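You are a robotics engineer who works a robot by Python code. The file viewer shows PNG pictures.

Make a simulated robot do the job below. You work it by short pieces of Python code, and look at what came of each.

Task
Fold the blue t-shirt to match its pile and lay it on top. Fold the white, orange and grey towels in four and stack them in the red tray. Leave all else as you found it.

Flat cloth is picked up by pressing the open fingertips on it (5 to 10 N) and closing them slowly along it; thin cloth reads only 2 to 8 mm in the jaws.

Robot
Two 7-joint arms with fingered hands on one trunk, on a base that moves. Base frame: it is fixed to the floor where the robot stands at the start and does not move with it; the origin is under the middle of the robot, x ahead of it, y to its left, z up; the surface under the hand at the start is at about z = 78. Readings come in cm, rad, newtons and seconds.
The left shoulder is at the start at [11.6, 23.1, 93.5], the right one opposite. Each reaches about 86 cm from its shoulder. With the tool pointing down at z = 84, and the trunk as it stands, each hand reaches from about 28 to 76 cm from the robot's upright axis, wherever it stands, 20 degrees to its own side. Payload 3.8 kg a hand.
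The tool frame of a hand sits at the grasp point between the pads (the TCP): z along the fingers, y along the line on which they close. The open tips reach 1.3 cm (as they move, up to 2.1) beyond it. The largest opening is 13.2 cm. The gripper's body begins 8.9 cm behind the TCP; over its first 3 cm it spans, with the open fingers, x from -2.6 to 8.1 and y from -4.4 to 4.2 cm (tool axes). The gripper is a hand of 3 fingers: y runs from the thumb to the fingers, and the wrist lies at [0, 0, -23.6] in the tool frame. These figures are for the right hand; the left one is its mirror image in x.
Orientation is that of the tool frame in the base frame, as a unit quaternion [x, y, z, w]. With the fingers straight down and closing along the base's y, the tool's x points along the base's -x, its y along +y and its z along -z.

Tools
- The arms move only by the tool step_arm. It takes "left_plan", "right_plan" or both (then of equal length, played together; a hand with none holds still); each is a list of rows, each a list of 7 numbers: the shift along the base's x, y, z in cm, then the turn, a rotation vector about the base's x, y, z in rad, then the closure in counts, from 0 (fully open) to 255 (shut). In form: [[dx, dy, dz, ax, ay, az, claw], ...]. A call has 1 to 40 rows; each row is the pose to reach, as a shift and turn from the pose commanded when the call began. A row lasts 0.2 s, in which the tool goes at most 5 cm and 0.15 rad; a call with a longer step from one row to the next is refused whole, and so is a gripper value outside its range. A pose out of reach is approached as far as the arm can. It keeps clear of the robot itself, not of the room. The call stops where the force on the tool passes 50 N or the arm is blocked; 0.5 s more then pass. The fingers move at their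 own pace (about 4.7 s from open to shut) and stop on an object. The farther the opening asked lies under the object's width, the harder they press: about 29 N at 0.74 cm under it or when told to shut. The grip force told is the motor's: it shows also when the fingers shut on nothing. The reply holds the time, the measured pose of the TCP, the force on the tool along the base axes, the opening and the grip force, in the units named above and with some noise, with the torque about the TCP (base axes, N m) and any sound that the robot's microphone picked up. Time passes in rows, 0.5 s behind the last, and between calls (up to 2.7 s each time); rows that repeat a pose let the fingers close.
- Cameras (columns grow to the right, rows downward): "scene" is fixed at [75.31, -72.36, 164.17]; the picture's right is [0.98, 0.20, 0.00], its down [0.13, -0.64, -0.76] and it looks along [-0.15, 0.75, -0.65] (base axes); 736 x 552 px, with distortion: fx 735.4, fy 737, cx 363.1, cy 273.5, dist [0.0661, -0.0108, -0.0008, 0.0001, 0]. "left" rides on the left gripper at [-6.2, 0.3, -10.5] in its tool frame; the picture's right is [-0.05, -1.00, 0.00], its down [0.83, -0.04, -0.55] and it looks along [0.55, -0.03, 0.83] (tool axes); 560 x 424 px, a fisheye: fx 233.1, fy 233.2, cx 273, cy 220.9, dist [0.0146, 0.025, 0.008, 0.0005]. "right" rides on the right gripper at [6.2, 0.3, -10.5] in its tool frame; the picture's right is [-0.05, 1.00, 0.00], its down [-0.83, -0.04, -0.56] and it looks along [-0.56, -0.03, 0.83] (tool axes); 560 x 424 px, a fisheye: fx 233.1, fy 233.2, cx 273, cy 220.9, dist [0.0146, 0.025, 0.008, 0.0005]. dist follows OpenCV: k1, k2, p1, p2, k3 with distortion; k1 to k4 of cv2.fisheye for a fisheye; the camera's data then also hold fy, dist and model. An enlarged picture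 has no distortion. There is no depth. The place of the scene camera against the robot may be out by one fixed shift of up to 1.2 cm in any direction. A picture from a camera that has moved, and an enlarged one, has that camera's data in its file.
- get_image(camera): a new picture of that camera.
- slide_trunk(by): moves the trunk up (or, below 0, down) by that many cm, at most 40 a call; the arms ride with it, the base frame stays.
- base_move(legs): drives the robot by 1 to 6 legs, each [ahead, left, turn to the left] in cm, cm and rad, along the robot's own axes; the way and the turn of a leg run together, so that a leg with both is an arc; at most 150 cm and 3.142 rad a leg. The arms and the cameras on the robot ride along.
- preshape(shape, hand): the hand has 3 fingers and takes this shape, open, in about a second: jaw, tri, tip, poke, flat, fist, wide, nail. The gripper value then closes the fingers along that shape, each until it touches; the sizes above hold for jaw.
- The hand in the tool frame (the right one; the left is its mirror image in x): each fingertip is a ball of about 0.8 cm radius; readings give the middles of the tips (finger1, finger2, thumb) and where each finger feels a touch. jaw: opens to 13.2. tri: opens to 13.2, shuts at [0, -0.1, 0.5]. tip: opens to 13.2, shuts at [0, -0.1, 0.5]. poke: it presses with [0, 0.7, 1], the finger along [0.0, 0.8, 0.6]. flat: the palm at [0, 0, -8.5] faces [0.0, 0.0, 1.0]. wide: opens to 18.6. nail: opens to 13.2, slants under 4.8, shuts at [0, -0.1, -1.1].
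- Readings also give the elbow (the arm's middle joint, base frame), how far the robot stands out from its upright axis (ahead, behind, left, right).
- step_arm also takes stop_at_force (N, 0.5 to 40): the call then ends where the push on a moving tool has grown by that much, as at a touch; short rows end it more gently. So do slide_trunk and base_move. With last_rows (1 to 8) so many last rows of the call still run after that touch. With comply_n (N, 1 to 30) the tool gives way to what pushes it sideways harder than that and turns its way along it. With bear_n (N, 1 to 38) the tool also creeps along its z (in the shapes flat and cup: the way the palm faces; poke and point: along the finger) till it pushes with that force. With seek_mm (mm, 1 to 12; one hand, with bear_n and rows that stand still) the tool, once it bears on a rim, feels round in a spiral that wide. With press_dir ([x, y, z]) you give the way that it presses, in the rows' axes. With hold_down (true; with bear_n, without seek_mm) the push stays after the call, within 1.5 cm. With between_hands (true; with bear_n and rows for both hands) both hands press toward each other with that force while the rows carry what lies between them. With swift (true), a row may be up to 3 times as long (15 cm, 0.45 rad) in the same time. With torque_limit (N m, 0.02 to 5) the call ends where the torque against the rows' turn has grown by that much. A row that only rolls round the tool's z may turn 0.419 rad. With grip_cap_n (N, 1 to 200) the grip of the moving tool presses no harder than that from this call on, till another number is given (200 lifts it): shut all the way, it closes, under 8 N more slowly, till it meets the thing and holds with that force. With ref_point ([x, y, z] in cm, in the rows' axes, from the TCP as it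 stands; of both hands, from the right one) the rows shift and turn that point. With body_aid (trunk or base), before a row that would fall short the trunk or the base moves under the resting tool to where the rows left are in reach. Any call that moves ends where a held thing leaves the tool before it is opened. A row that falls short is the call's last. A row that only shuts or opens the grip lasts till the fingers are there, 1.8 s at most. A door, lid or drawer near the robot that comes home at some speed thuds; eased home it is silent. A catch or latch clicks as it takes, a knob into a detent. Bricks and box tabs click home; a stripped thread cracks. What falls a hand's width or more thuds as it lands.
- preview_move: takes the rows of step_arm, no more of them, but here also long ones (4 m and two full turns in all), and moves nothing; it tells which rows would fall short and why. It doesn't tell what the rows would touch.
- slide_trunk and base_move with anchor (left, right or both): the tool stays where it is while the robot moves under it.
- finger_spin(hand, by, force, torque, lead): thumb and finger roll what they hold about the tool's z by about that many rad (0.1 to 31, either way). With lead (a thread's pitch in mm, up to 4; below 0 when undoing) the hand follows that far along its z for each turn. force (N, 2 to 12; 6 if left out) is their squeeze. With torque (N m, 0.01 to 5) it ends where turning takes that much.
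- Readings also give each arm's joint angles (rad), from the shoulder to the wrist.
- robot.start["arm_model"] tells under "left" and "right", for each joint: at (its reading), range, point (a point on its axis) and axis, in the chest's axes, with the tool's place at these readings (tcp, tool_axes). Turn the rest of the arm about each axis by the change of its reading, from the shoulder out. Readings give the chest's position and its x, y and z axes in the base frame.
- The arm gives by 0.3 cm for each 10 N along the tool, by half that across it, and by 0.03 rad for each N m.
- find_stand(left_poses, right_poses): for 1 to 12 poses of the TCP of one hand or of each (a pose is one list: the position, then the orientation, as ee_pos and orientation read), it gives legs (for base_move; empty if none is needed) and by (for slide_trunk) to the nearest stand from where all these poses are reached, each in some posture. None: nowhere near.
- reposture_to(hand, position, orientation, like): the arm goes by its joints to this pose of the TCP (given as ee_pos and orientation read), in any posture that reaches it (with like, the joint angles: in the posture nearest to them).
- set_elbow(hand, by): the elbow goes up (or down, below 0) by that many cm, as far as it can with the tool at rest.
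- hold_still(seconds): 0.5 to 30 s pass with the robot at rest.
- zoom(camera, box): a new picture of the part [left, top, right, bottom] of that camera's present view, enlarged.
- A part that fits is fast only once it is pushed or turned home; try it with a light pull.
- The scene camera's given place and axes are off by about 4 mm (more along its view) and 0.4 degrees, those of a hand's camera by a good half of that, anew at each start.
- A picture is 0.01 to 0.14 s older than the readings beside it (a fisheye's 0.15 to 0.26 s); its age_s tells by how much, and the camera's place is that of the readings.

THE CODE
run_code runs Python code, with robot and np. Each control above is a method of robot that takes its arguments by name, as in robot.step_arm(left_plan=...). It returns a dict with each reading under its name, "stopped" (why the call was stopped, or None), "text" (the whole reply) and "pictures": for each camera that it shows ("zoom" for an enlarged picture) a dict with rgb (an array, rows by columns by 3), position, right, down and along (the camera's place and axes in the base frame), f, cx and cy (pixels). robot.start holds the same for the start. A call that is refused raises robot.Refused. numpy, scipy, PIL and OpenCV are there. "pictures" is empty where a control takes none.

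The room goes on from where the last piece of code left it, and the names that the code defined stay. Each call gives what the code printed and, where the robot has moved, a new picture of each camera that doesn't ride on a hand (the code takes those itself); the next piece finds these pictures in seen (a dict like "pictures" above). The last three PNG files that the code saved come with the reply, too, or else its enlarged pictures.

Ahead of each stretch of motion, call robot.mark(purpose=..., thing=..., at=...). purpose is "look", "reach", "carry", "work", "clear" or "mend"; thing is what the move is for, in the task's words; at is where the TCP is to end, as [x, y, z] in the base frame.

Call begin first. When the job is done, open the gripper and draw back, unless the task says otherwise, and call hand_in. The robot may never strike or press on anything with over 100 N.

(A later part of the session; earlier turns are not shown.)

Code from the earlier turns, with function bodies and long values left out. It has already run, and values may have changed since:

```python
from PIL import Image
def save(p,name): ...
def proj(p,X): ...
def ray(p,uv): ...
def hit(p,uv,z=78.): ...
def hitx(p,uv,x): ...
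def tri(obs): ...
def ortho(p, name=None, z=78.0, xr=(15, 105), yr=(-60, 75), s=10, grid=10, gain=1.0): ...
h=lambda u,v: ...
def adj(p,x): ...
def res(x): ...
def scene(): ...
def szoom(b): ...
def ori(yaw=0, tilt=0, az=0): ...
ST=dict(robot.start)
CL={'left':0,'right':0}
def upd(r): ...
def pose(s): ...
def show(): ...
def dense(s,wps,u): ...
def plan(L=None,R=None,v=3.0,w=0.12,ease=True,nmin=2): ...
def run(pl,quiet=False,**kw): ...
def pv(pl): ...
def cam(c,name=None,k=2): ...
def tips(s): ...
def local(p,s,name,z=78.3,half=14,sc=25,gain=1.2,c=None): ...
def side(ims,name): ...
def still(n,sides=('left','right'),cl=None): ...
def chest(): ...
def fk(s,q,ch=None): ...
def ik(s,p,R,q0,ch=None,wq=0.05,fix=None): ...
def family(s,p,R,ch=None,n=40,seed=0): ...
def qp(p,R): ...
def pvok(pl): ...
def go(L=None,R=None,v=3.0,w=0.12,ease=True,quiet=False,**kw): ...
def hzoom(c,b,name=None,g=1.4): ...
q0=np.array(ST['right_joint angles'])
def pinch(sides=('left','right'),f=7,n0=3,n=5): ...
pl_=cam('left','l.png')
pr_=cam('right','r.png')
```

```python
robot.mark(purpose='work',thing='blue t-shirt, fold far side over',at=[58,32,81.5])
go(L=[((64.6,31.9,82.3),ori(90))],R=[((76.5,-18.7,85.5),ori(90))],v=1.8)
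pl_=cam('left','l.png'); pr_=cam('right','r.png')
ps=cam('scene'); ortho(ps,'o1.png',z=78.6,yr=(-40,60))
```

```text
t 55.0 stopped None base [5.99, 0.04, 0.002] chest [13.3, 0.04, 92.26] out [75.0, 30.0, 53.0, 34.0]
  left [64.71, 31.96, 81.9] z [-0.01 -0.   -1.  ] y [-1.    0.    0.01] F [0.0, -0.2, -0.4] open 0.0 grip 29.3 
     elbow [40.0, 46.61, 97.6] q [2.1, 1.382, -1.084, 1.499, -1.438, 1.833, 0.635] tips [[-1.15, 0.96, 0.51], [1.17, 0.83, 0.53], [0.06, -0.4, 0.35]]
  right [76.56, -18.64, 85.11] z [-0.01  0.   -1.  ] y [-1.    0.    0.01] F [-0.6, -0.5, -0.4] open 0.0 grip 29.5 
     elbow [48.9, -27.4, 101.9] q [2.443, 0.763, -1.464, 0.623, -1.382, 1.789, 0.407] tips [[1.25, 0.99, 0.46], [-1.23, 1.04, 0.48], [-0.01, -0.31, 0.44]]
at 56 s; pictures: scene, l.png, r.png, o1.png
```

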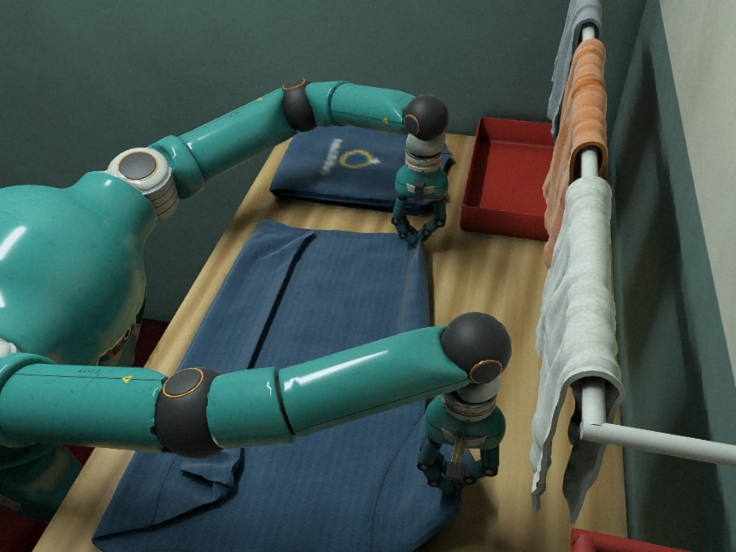

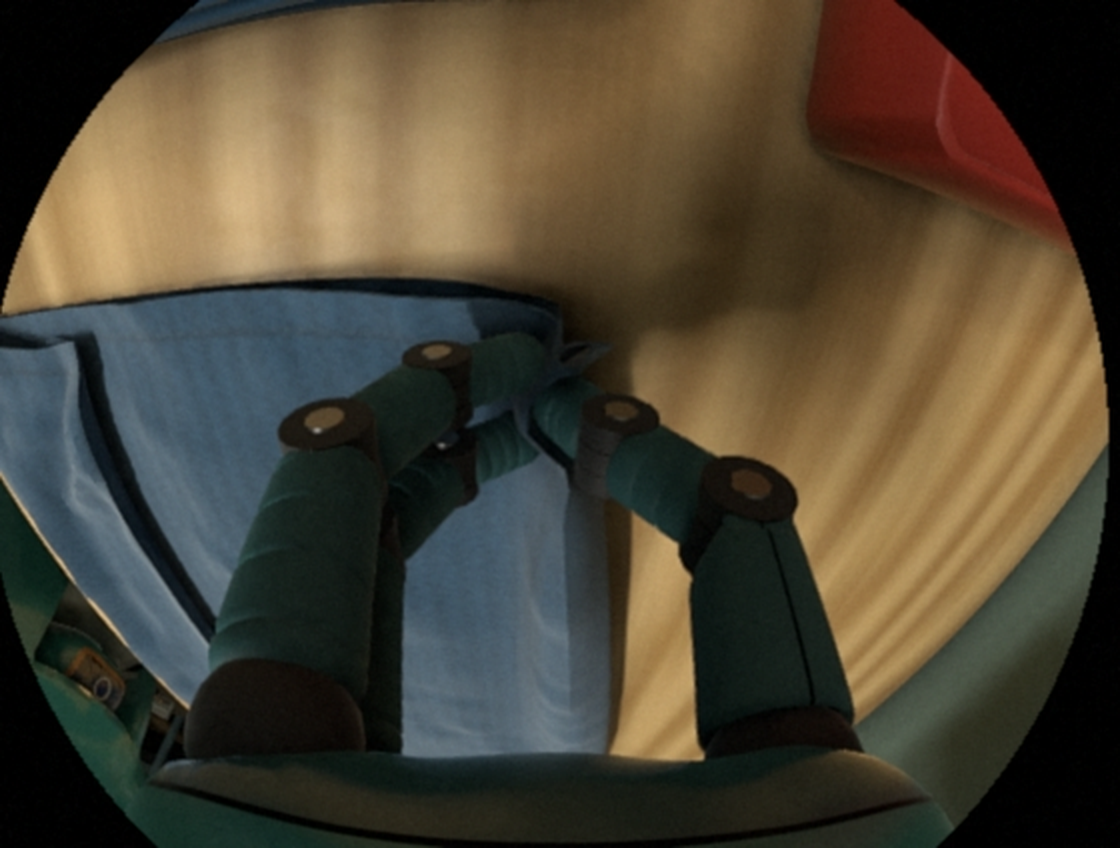

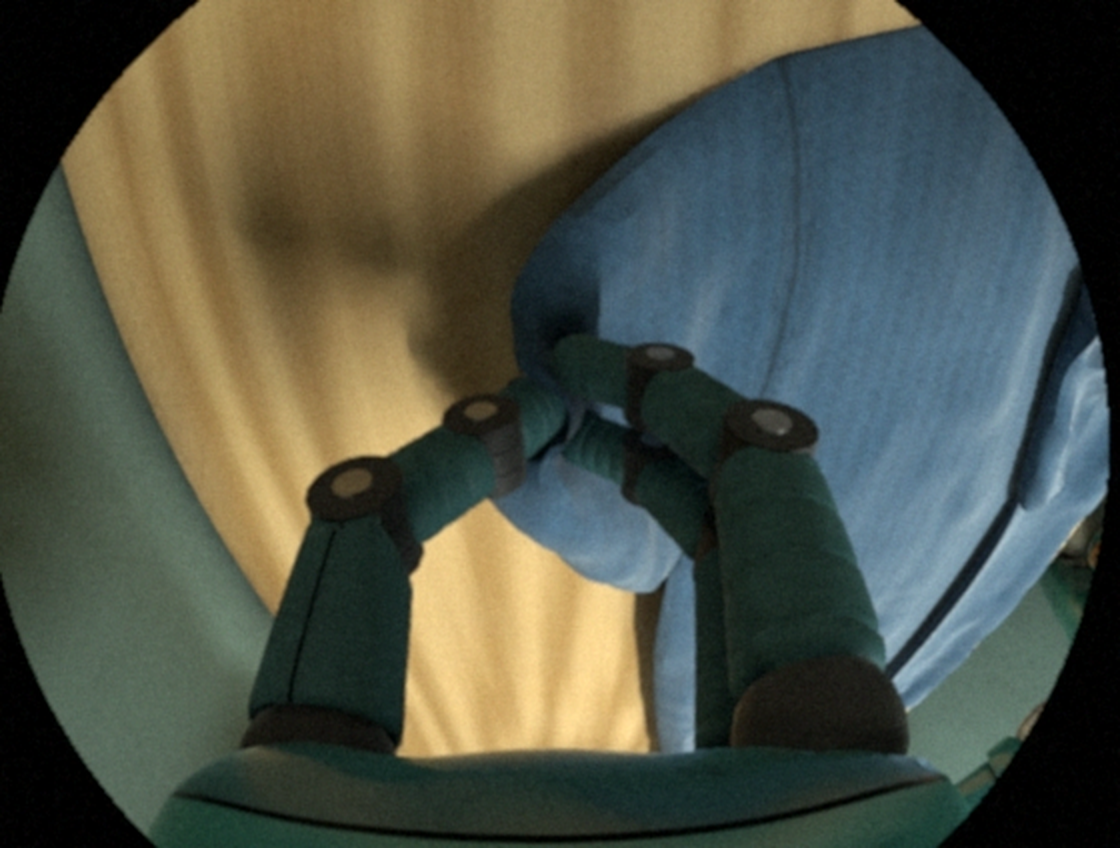

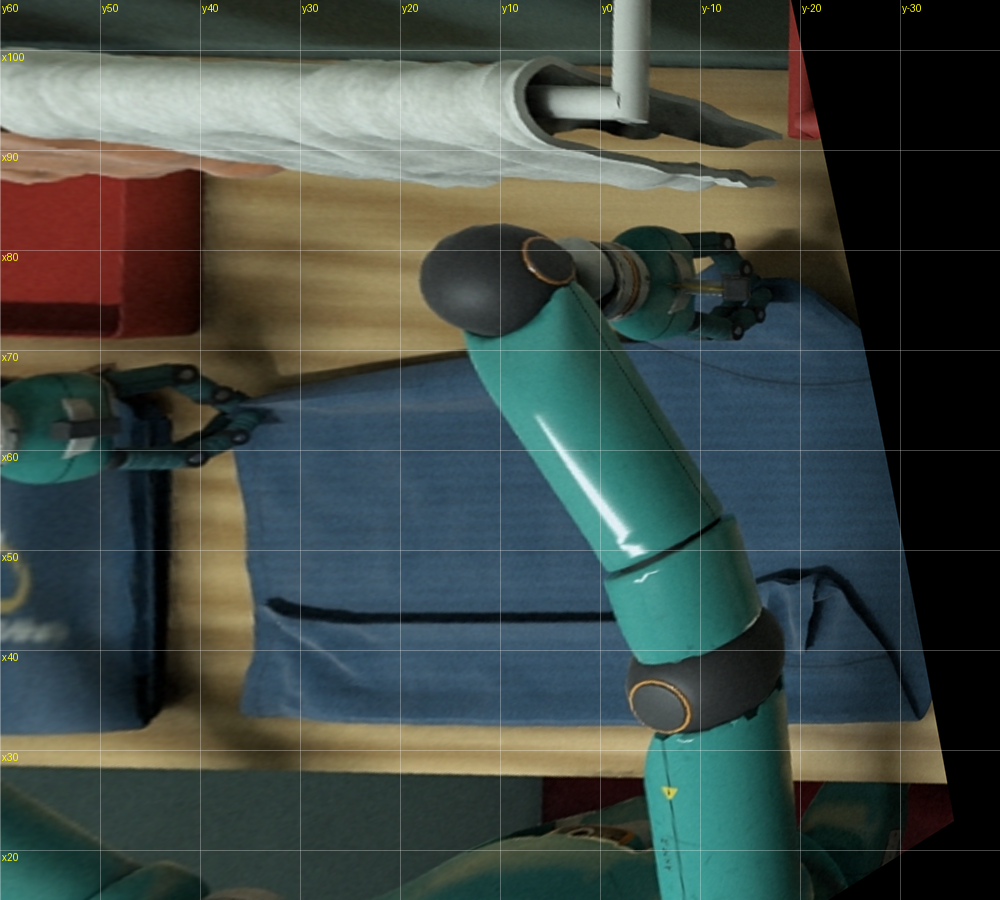

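```python
go(L=[((63.3,32.0,84.2),ori(90,0)),((61.3,32.1,85.0),ori(90,8,0)),((59.3,32.1,83.6),ori(90,18,0)),((58.1,32.0,81.4),ori(90,25,0))],
   R=[((71,-18.9,92),ori(90,0)),((62,-19.0,95.3),ori(90,5,0)),((51.5,-19.0,90.5),ori(90,12,0)),((45.4,-18.8,82.8),ori(90,15,0))],v=2.4)
pl_=cam('left','l.png'); pr_=cam('right','r.png')
ps=cam('scene'); ortho(ps,'o1.png',z=78.6,yr=(-40,60))
```

```text
t 61.6 stopped None base [5.99, 0.04, 0.002] chest [13.31, 0.05, 92.2] out [55.0, 30.0, 61.0, 55.0]
  left [58.1, 32.01, 81.39] z [ 0.42  0.   -0.91] y [-0.91 -0.   -0.42] F [0.0, -0.6, -0.4] open 0.0 grip 28.6 
     elbow [27.51, 53.39, 99.91] q [1.934, 1.834, -0.995, 2.213, -1.583, 1.367, 0.925] tips [[-1.15, 0.96, 0.51], [1.2, 0.75, 0.47], [0.02, -0.52, 0.34]]
  right [45.39, -18.89, 82.75] z [ 0.26 -0.   -0.97] y [-0.97  0.   -0.26] F [-0.4, -0.3, -0.1] open 0.0 grip 29.2 
     elbow [34.99, -48.3, 104.3] q [2.536, 1.557, -1.33, 2.508, -1.292, 1.553, 1.515] tips [[1.14, 0.86, 0.49], [-1.23, 1.04, 0.48], [-0.01, -0.31, 0.44]]
at 62 s; pictures: scene, l.png, r.png, o1.png
```

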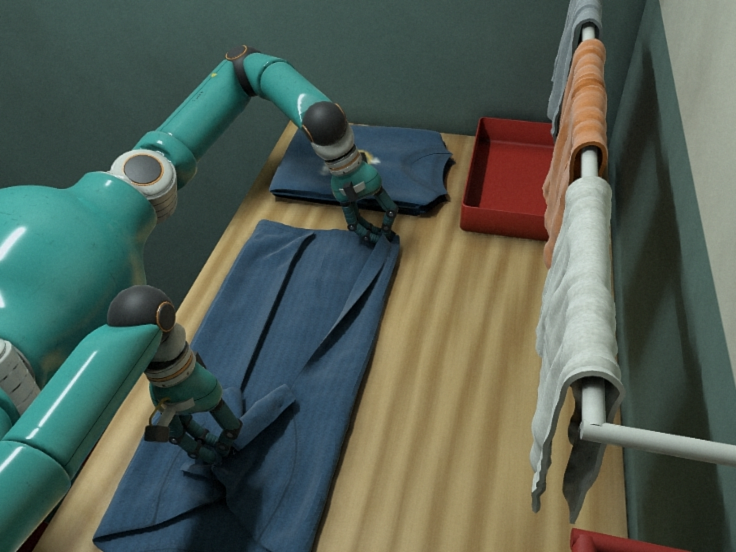

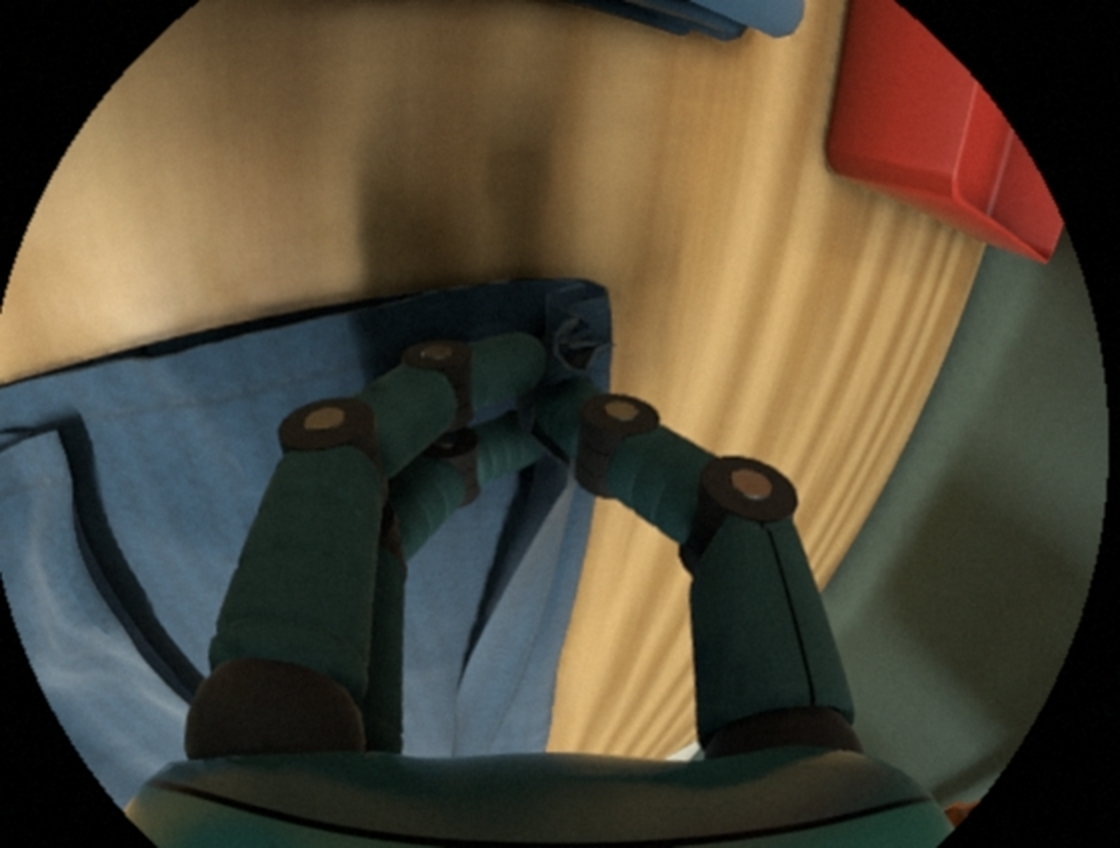

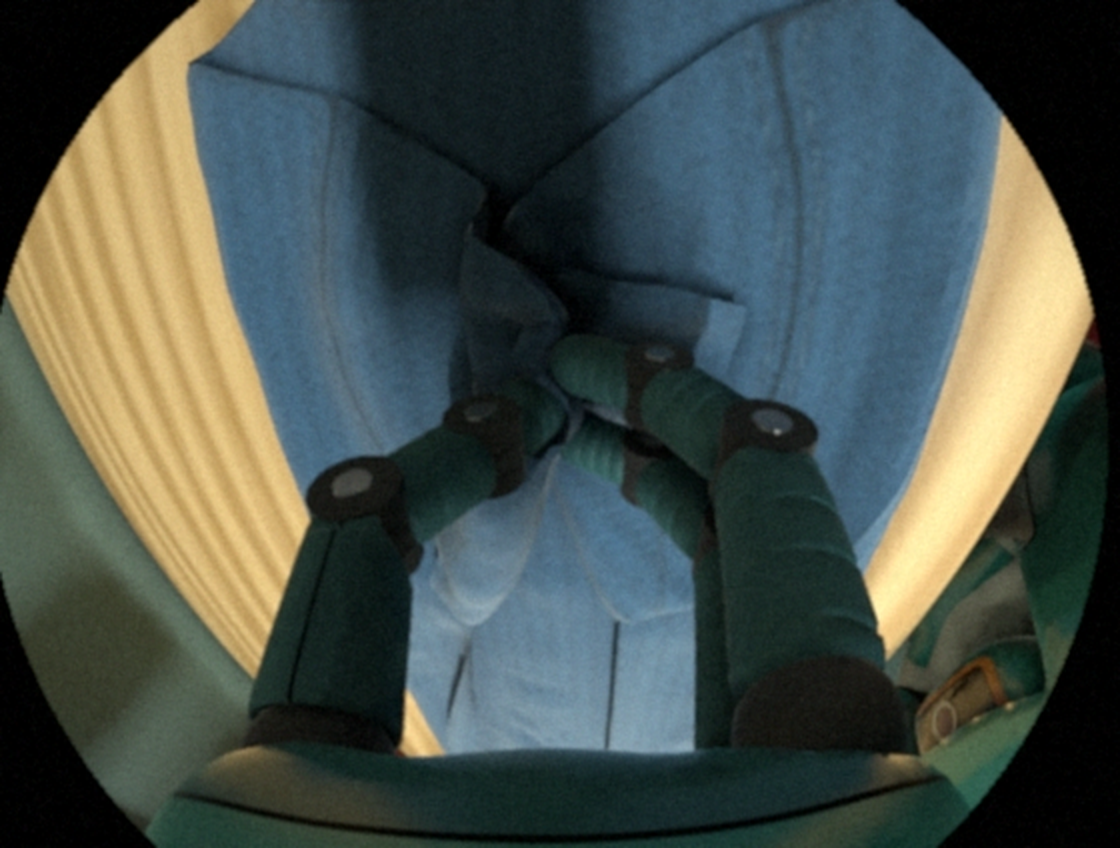

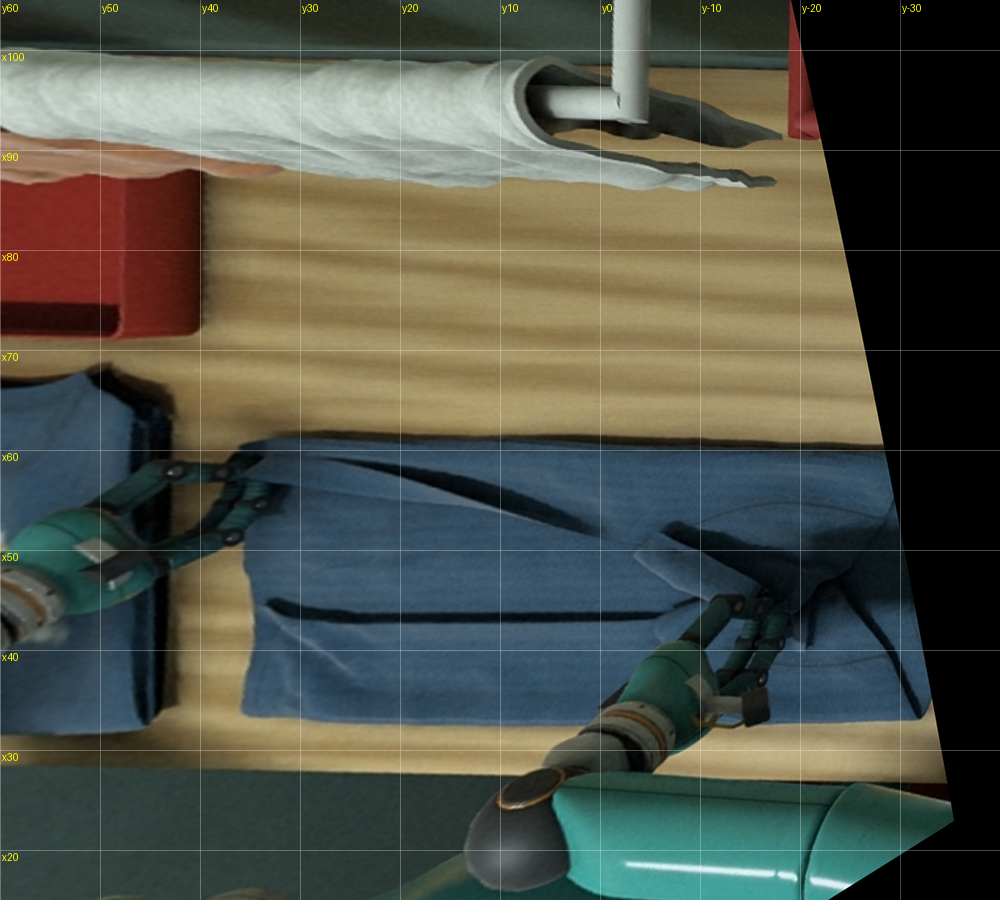

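```python
go(L=[((57.4,32.0,81.3),ori(90,15,0),205),((57.6,32.0,81.3),ori(90,0,0),168)],
   R=[((44.8,-18.8,82.6),ori(90,8,0),205),((45.2,-18.8,82.6),ori(90,0,0),168)],v=2.4)
pl_=cam('left','l.png'); pr_=cam('right','r.png')
a=szoom([150,200,430,552]); Image.fromarray(np.clip(a['rgb']*1.4,0,255).astype(np.uint8)).resize((1472,1100),Image.LANCZOS).save('a.png')
```

```text
t 64.1 stopped None base [6.0, 0.04, 0.002] chest [13.3, 0.05, 92.28] out [58.0, 30.0, 57.0, 54.0]
  left [57.62, 31.93, 81.23] z [ 0. -0. -1.] y [-1.    0.01 -0.  ] F [0.3, 0.1, -0.4] open 4.37 grip 0.1 
     elbow [34.88, 50.41, 98.3] q [2.03, 1.58, -1.042, 1.838, -1.339, 1.765, 0.777] tips [[-1.14, 2.99, 0.58], [1.19, 3.01, 0.59], [0.04, -3.25, 0.47]]
  right [45.2, -18.76, 82.57] z [ 0.01 -0.01 -1.  ] y [-1.    0.   -0.01] F [-0.3, -0.6, -0.2] open 4.43 grip 0.1 
     elbow [36.78, -47.29, 103.81] q [2.48, 1.499, -1.353, 2.316, -1.115, 1.611, 1.381] tips [[1.17, 3.05, 0.5], [-1.21, 2.98, 0.52], [0.04, -3.1, 0.37]]
at 64 s; pictures: scene, l.png, r.png, a.png
```

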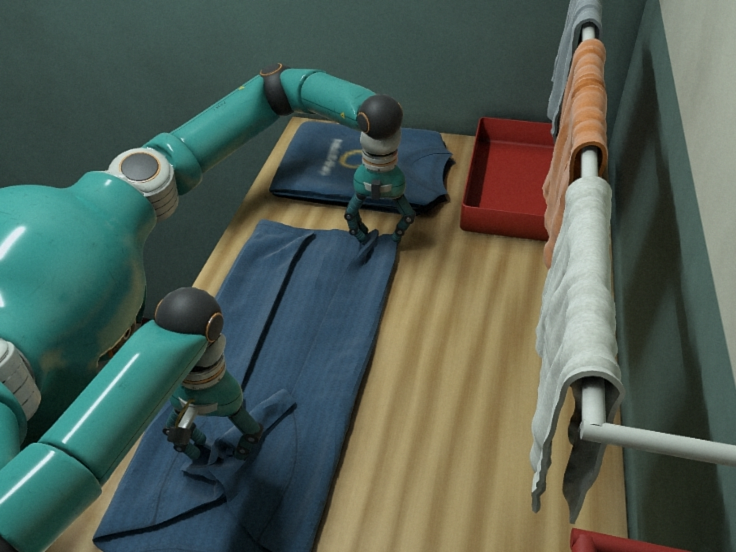

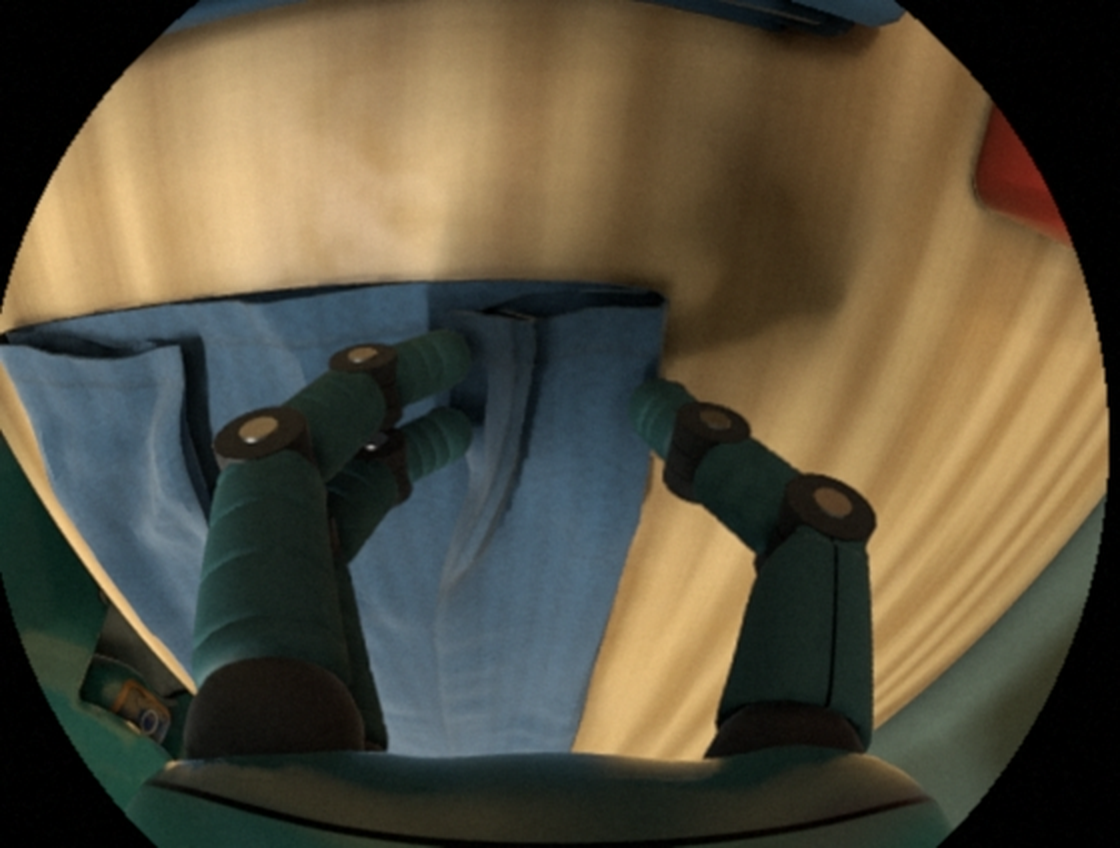

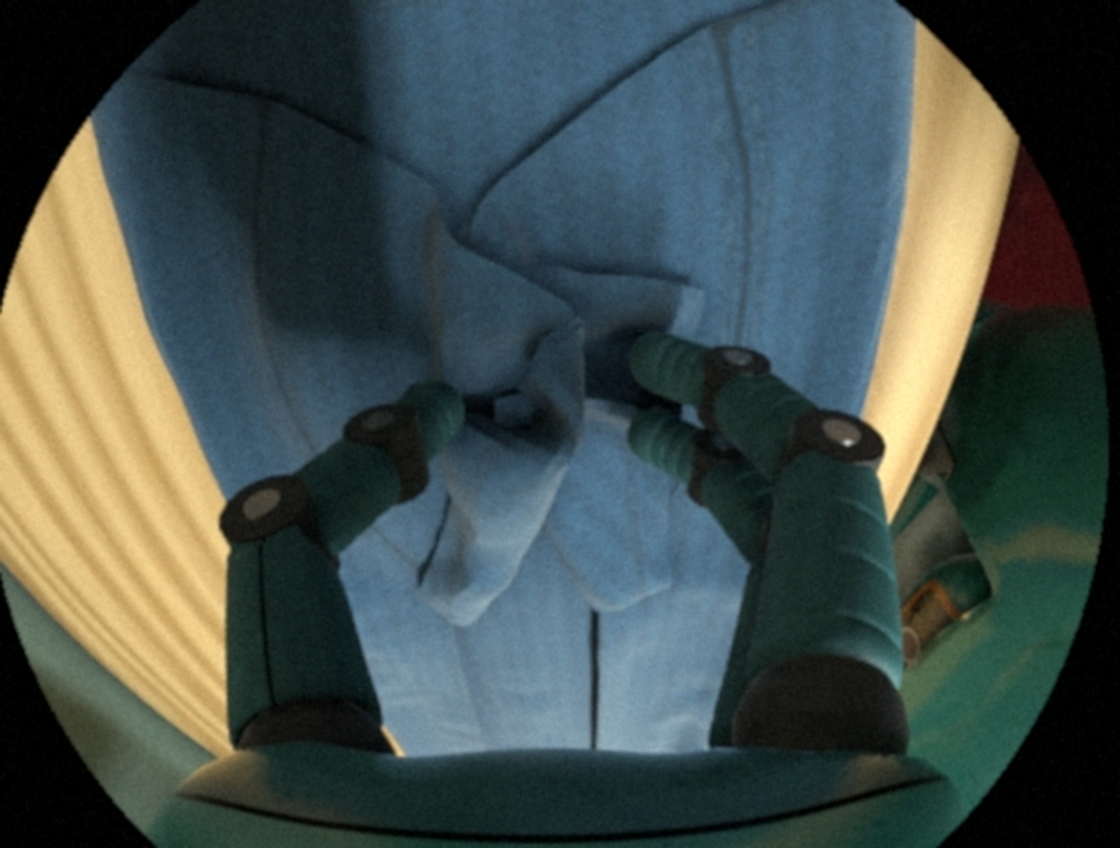

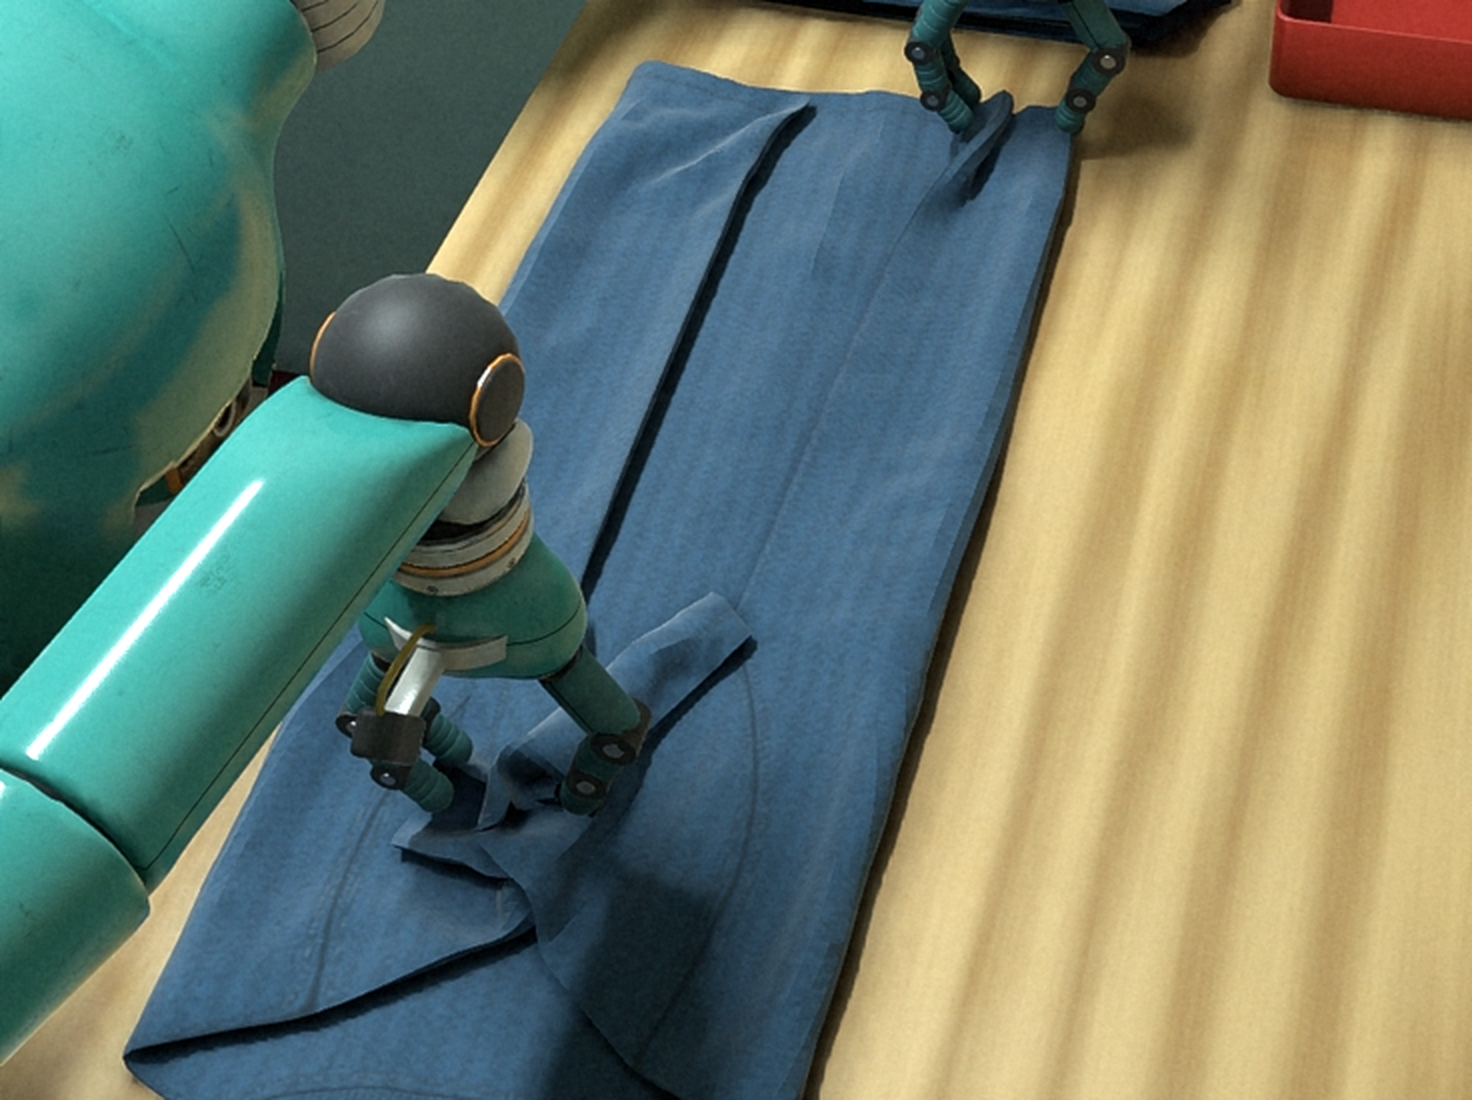

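```python
print('near tail corner',tri([(a,h(393,843)),(pr_,h(703,288))]))
print('far cuff corner',tri([(a,h(752,636)),(pr_,h(419,585))]))
print('far cuff fold',tri([(a,h(712,592)),(pr_,h(465,624))]))
print('lump',tri([(a,h(478,832)),(pr_,h(581,325))]))
print('hem near flap corner',tri([(a,h(808,103)),(pl_,h(181,345))]))
print('hem far edge',tri([(a,h(1008,92)),(pl_,h(534,318))]))
print(tips('right'),tips('left'))
z=hzoom('right',[190,90,370,330],'b.png',1.6)
```

```text
near tail corner (array([ 40.67, -21.64,  80.56]), [np.float64(0.03336078864857679), np.float64(0.033360788648588366)])
far cuff corner (array([52.22, -6.84, 78.69]), [np.float64(0.28377977491446094), np.float64(0.28377977491445233)])
far cuff fold (array([49.96, -5.42, 79.88]), [np.float64(0.13942316188122558), np.float64(0.13942316188121676)])
lump (array([ 44.16, -20.73,  81.  ]), [np.float64(0.03157382102719568), np.float64(0.03157382102717952)])
hem near flap corner (array([44.75, 33.12, 79.01]), [np.float64(0.007024016266169041), np.float64(0.007024016266151532)])
hem far edge (array([56.9 , 34.37, 80.69]), [np.float64(0.2532791850769547), np.float64(0.2532791850769741)])
[[ 42.15 -19.92  82.06]
 [ 42.23 -17.54  82.03]
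 [ 48.3  -18.81  82.22]] [[54.64 33.09 80.64]
 [54.6  30.76 80.63]
 [60.87 31.87 80.77]]
at 64 s; pictures: b.png
```

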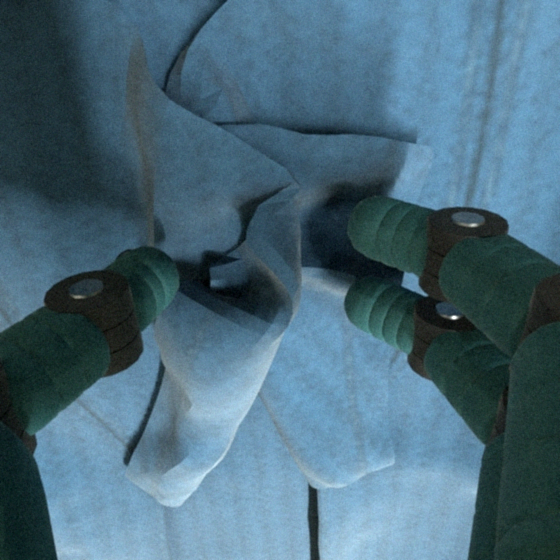

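```python
robot.mark(purpose='work',thing='blue t-shirt, smooth far flap inward',at=[45,32,86])
go(L=[((56,32.0,81.15),ori(90,11,180)),((51,32.0,81.1),),((46.3,32.0,81.15),),((45,31,87),ori(90,5,180))],
   R=[((44.3,-18.4,82.35),ori(90,12,180)),((39,-18.2,82.4),),((34,-18.2,82.4),ori(90,16,180)),((35,-20,89),ori(90,10,180))],v=[1.5,1.5,1.5,2.5])
pl_=cam('left','l.png'); pr_=cam('right','r.png')
a=szoom([80,200,430,552]); Image.fromarray(np.clip(a['rgb']*1.4,0,255).astype(np.uint8)).resize((1472,1100),Image.LANCZOS).save('a.png')
```

```text
t 67.6 stopped None base [5.99, 0.04, 0.002] chest [13.28, 0.05, 92.26] out [46.0, 30.0, 60.0, 55.0]
  left [44.98, 31.04, 87.05] z [-0.09  0.   -1.  ] y [-1.   -0.    0.09] F [0.1, 0.4, -0.3] open 4.43 grip 0.0 
     elbow [29.01, 52.7, 100.81] q [2.093, 1.775, -0.888, 2.133, -1.018, 1.913, 0.998] tips [[-1.14, 2.99, 0.58], [1.26, 3.03, 0.48], [0.04, -3.25, 0.47]]
  right [35.0, -19.98, 89.08] z [-0.17  0.   -0.98] y [-0.98 -0.01  0.17] F [-0.2, -0.6, -0.2] open 4.45 grip 0.1 
     elbow [33.61, -48.7, 105.6] q [2.625, 1.585, -1.213, 2.381, -0.681, 1.747, 1.48] tips [[1.17, 3.05, 0.5], [-1.21, 2.98, 0.52], [0.04, -3.1, 0.37]]
at 68 s; pictures: scene, l.png, r.png, a.png
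```

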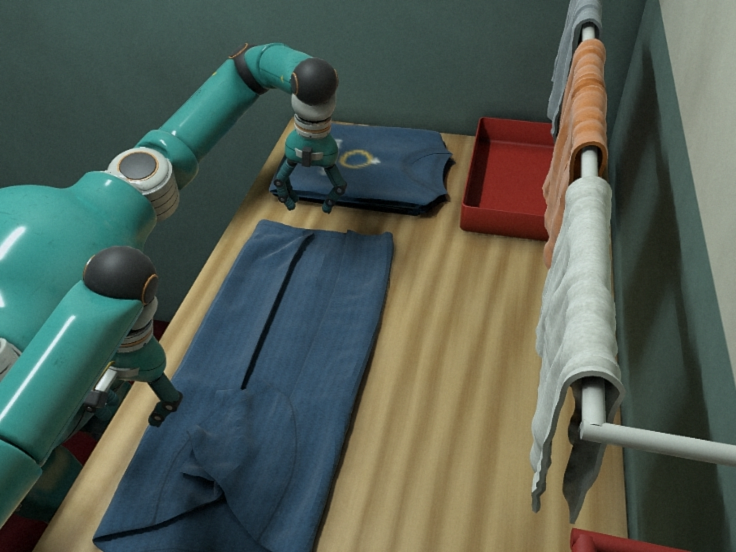

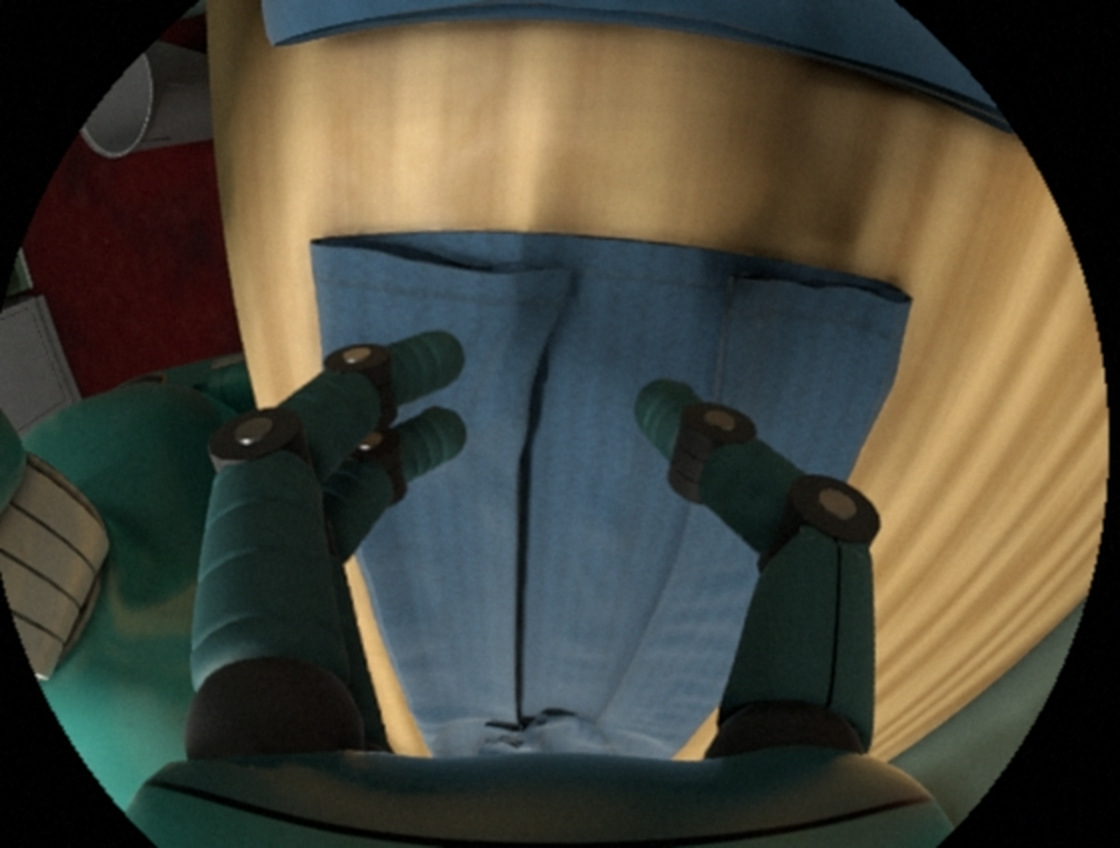

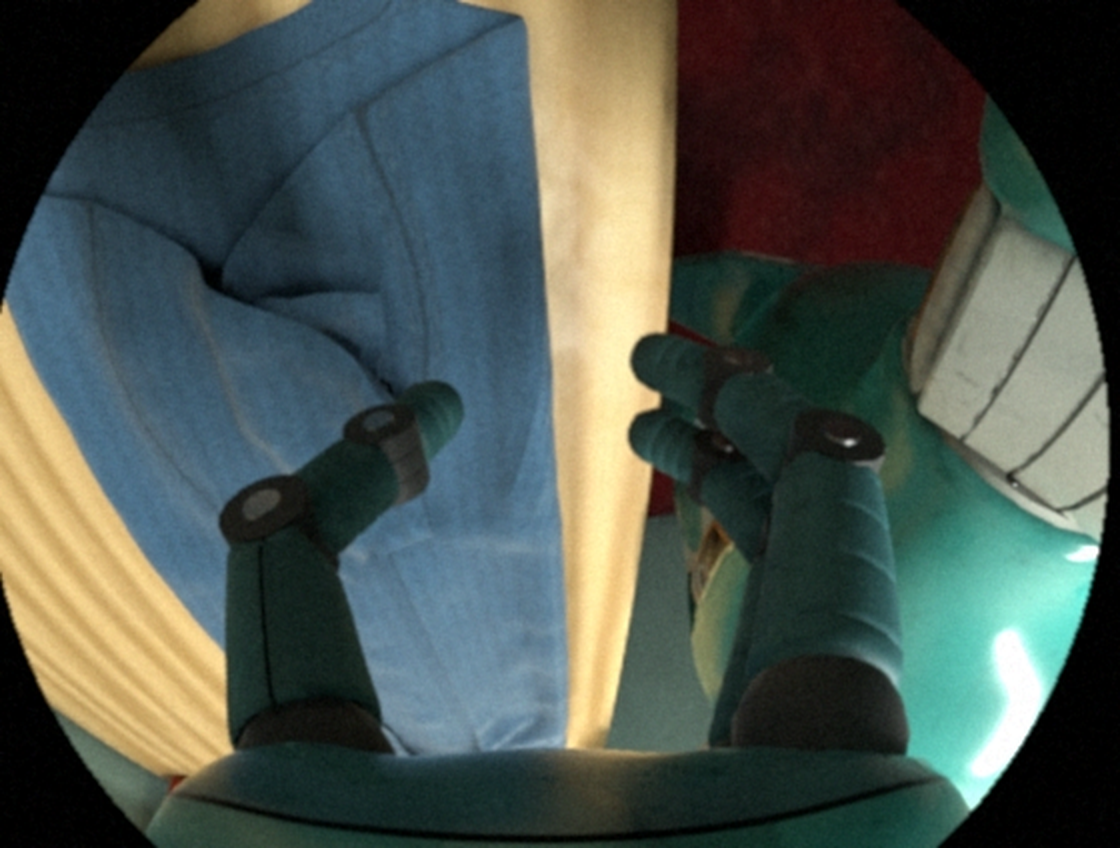

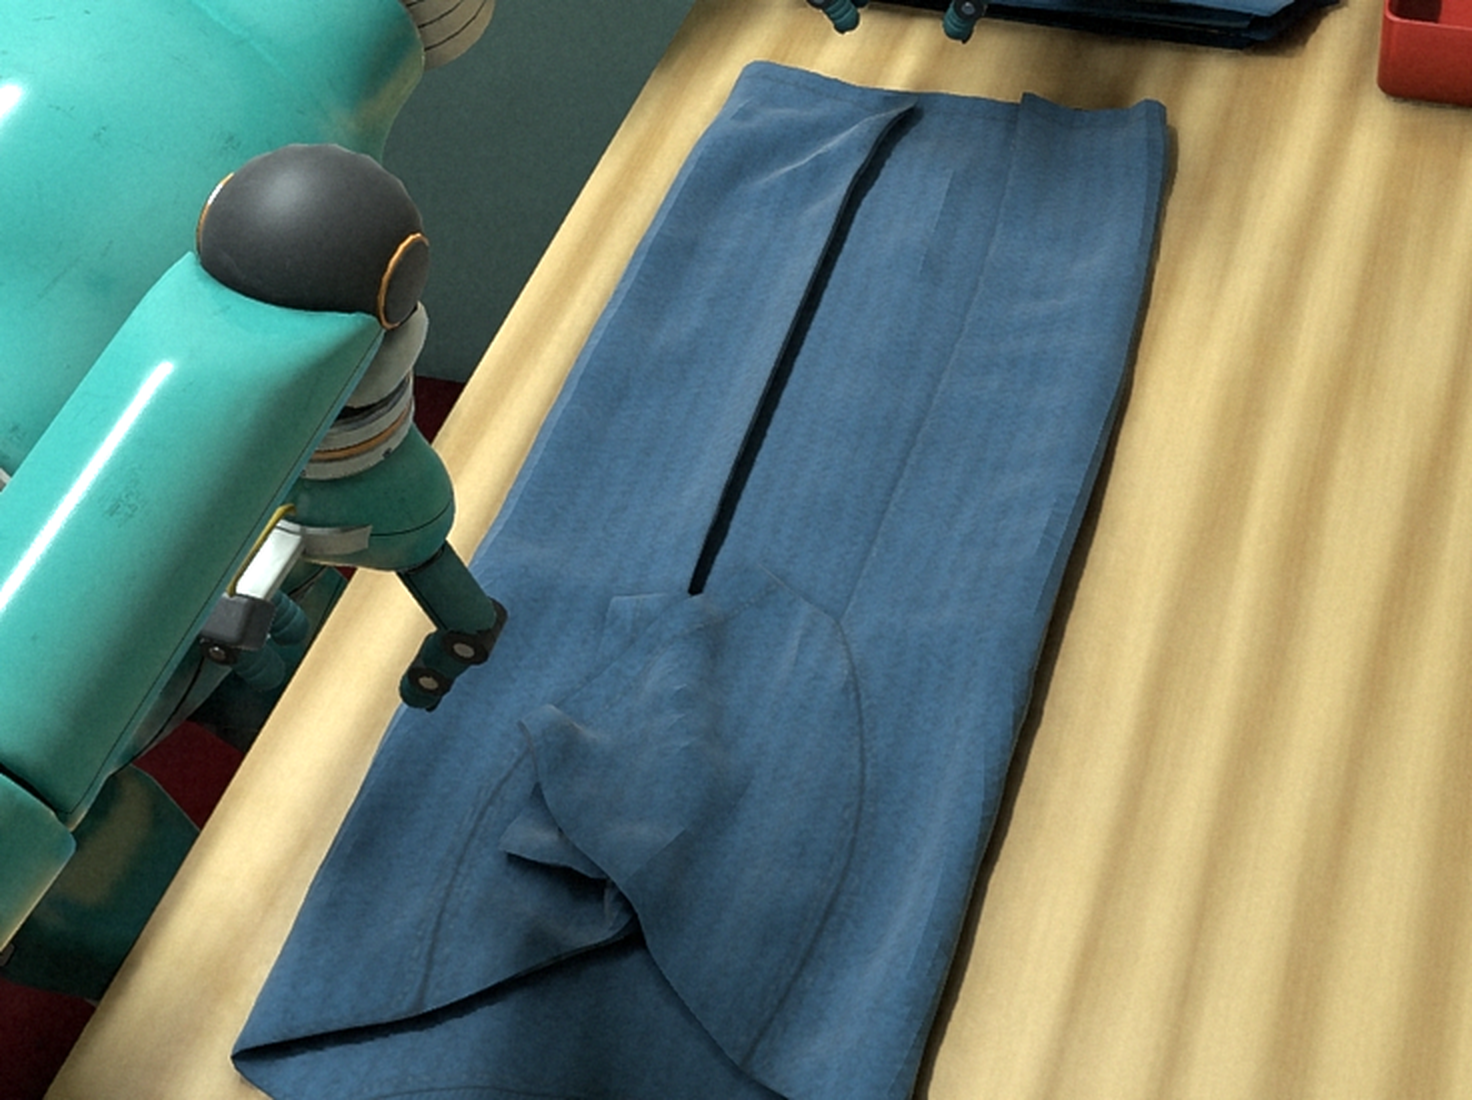

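```python
ps=cam('scene')
side([ortho(ps,None,z=78.8,xr=(25,70),yr=(-40,45),s=12,grid=5,gain=1.3)],'o1.png')
side([ortho(pl_,None,z=78.8,xr=(25,70),yr=(10,50),s=14,grid=5,gain=1.3),ortho(pr_,None,z=78.8,xr=(25,70),yr=(-42,-2),s=14,grid=5,gain=1.3)],'o2.png')
print(hit(pr_,h(522,18),78.9),hit(pl_,h(313,241),78.9),hit(pl_,h(911,297),78.9))
```

```text
[ 33.56 -32.51  78.9 ] [33.67 34.2  78.9 ] [60.47 34.48 78.9 ]
at 68 s; pictures: o1.png, o2.png
```

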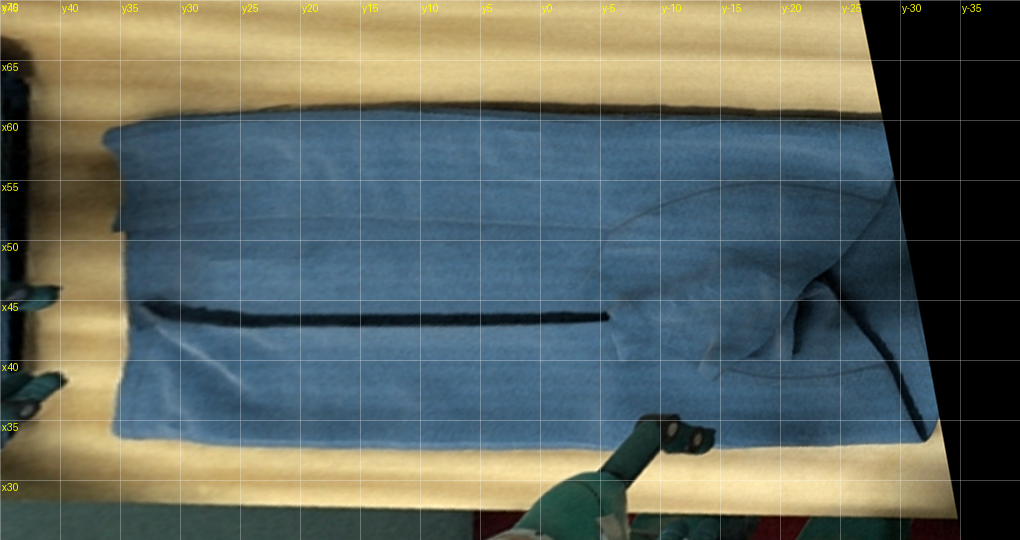

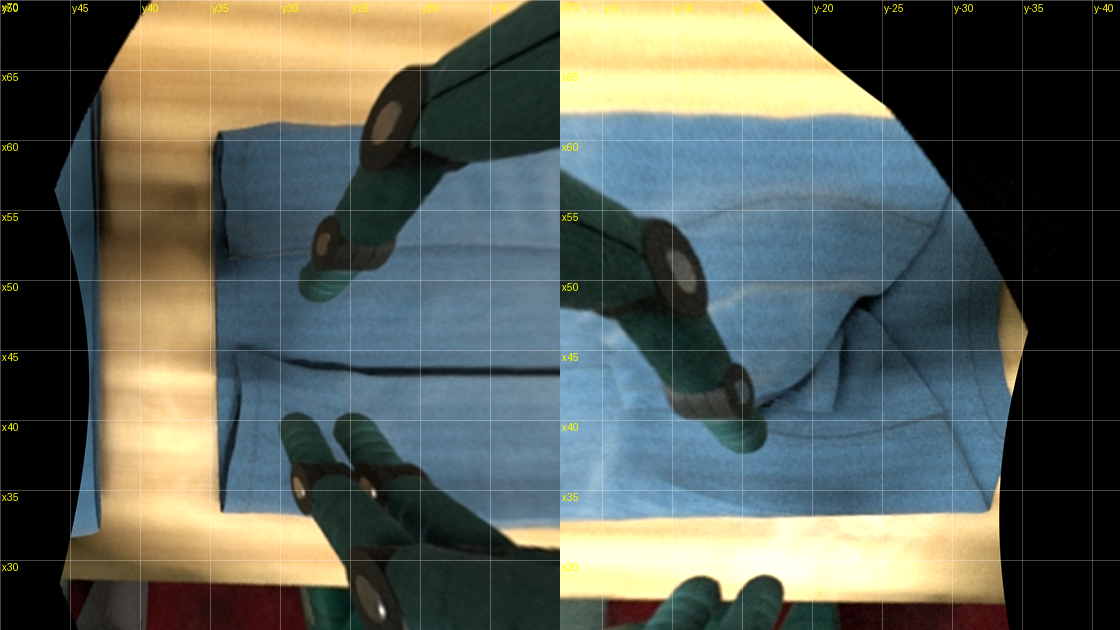

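```python
def W(x,y,z): return (x,y,z)
Ls=[((41,17.4,88),ori(0)),((41,17.4,79.7),ori(0)),((41,2.4,95),ori(0)),((41,-12,82),ori(0,22,90)),((41,-12,80),ori(0))]
Rs=[((58,17.4,88),ori(180)),((58,17.4,79.7),ori(180)),((58,2.4,95),ori(180)),((58,-12,82),ori(180,22,90)),((58,-12,80),ori(180))]
pv(plan(L=Ls,R=Rs,v=4.5,w=0.14))
for s,ws in(('left',Ls),('right',Rs)):
    q=np.array(ST[s+'_joint angles'])
    for w in ws:
        q,e,pts=ik(s,np.array(w[0],float),w[1],q); print(s,w[0],q,round(e,2),pts[3])
```

```text
36 rows: every row is in reach
left fingertips at the last pose, as now bent (base frame): [[42.2, -9.0, 79.4], [39.8, -8.9, 79.5], [41.0, -15.2, 79.5]]
right fingertips at the last pose, as now bent (base frame): [[59.2, -15.0, 79.5], [56.8, -15.0, 79.5], [58.0, -8.9, 79.5]]
left (41, 17.4, 88) [ 2.17  1.3  -0.69  2.31 -0.96  1.94  0.1 ] 0.0 [41.38 44.69 99.39]
left (41, 17.4, 79.7) [ 1.96  1.32 -0.75  2.46 -1.17  1.8   0.09] 0.0 [40.77 46.23 95.37]
left (41, 2.4, 95) [ 2.51  0.79 -0.87  1.93 -0.99  1.96  0.32] 0.0 [ 47.22  28.65 105.72]
left (41, -12, 82) [ 2.54  0.16 -1.26  1.42 -1.22  2.01  0.28] 0.0 [ 45.57   8.59 101.3 ]
left (41, -12, 80) [ 2.38  0.38 -1.14  1.79 -1.38  1.73  0.38] 0.0 [49.1  16.28 98.23]
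right (58, 17.4, 88) [ 2.68  0.19 -1.44  0.76 -1.17  1.74 -0.4 ] 0.0 [ 44.13  -8.37 105.42]
right (58, 17.4, 79.7) [ 2.56  0.23 -1.49  0.95 -1.23  1.59 -0.31] 0.0 [ 46.38 -10.13 101.82]
right (58, 2.4, 95) [ 2.71  0.68 -1.39  1.25 -1.1   1.83 -0.35] 0.0 [ 45.86 -23.46 109.76]
right (58, -12, 82) [ 2.32  1.37 -1.37  1.88 -1.09  1.31 -0.55] 0.0 [ 40.58 -45.01 101.01]
right (58, -12, 80) [ 2.45  1.14 -1.5   1.82 -1.25  1.55 -0.37] 0.0 [ 44.56 -38.73 103.18]
at 68 s; pictures: scene
```

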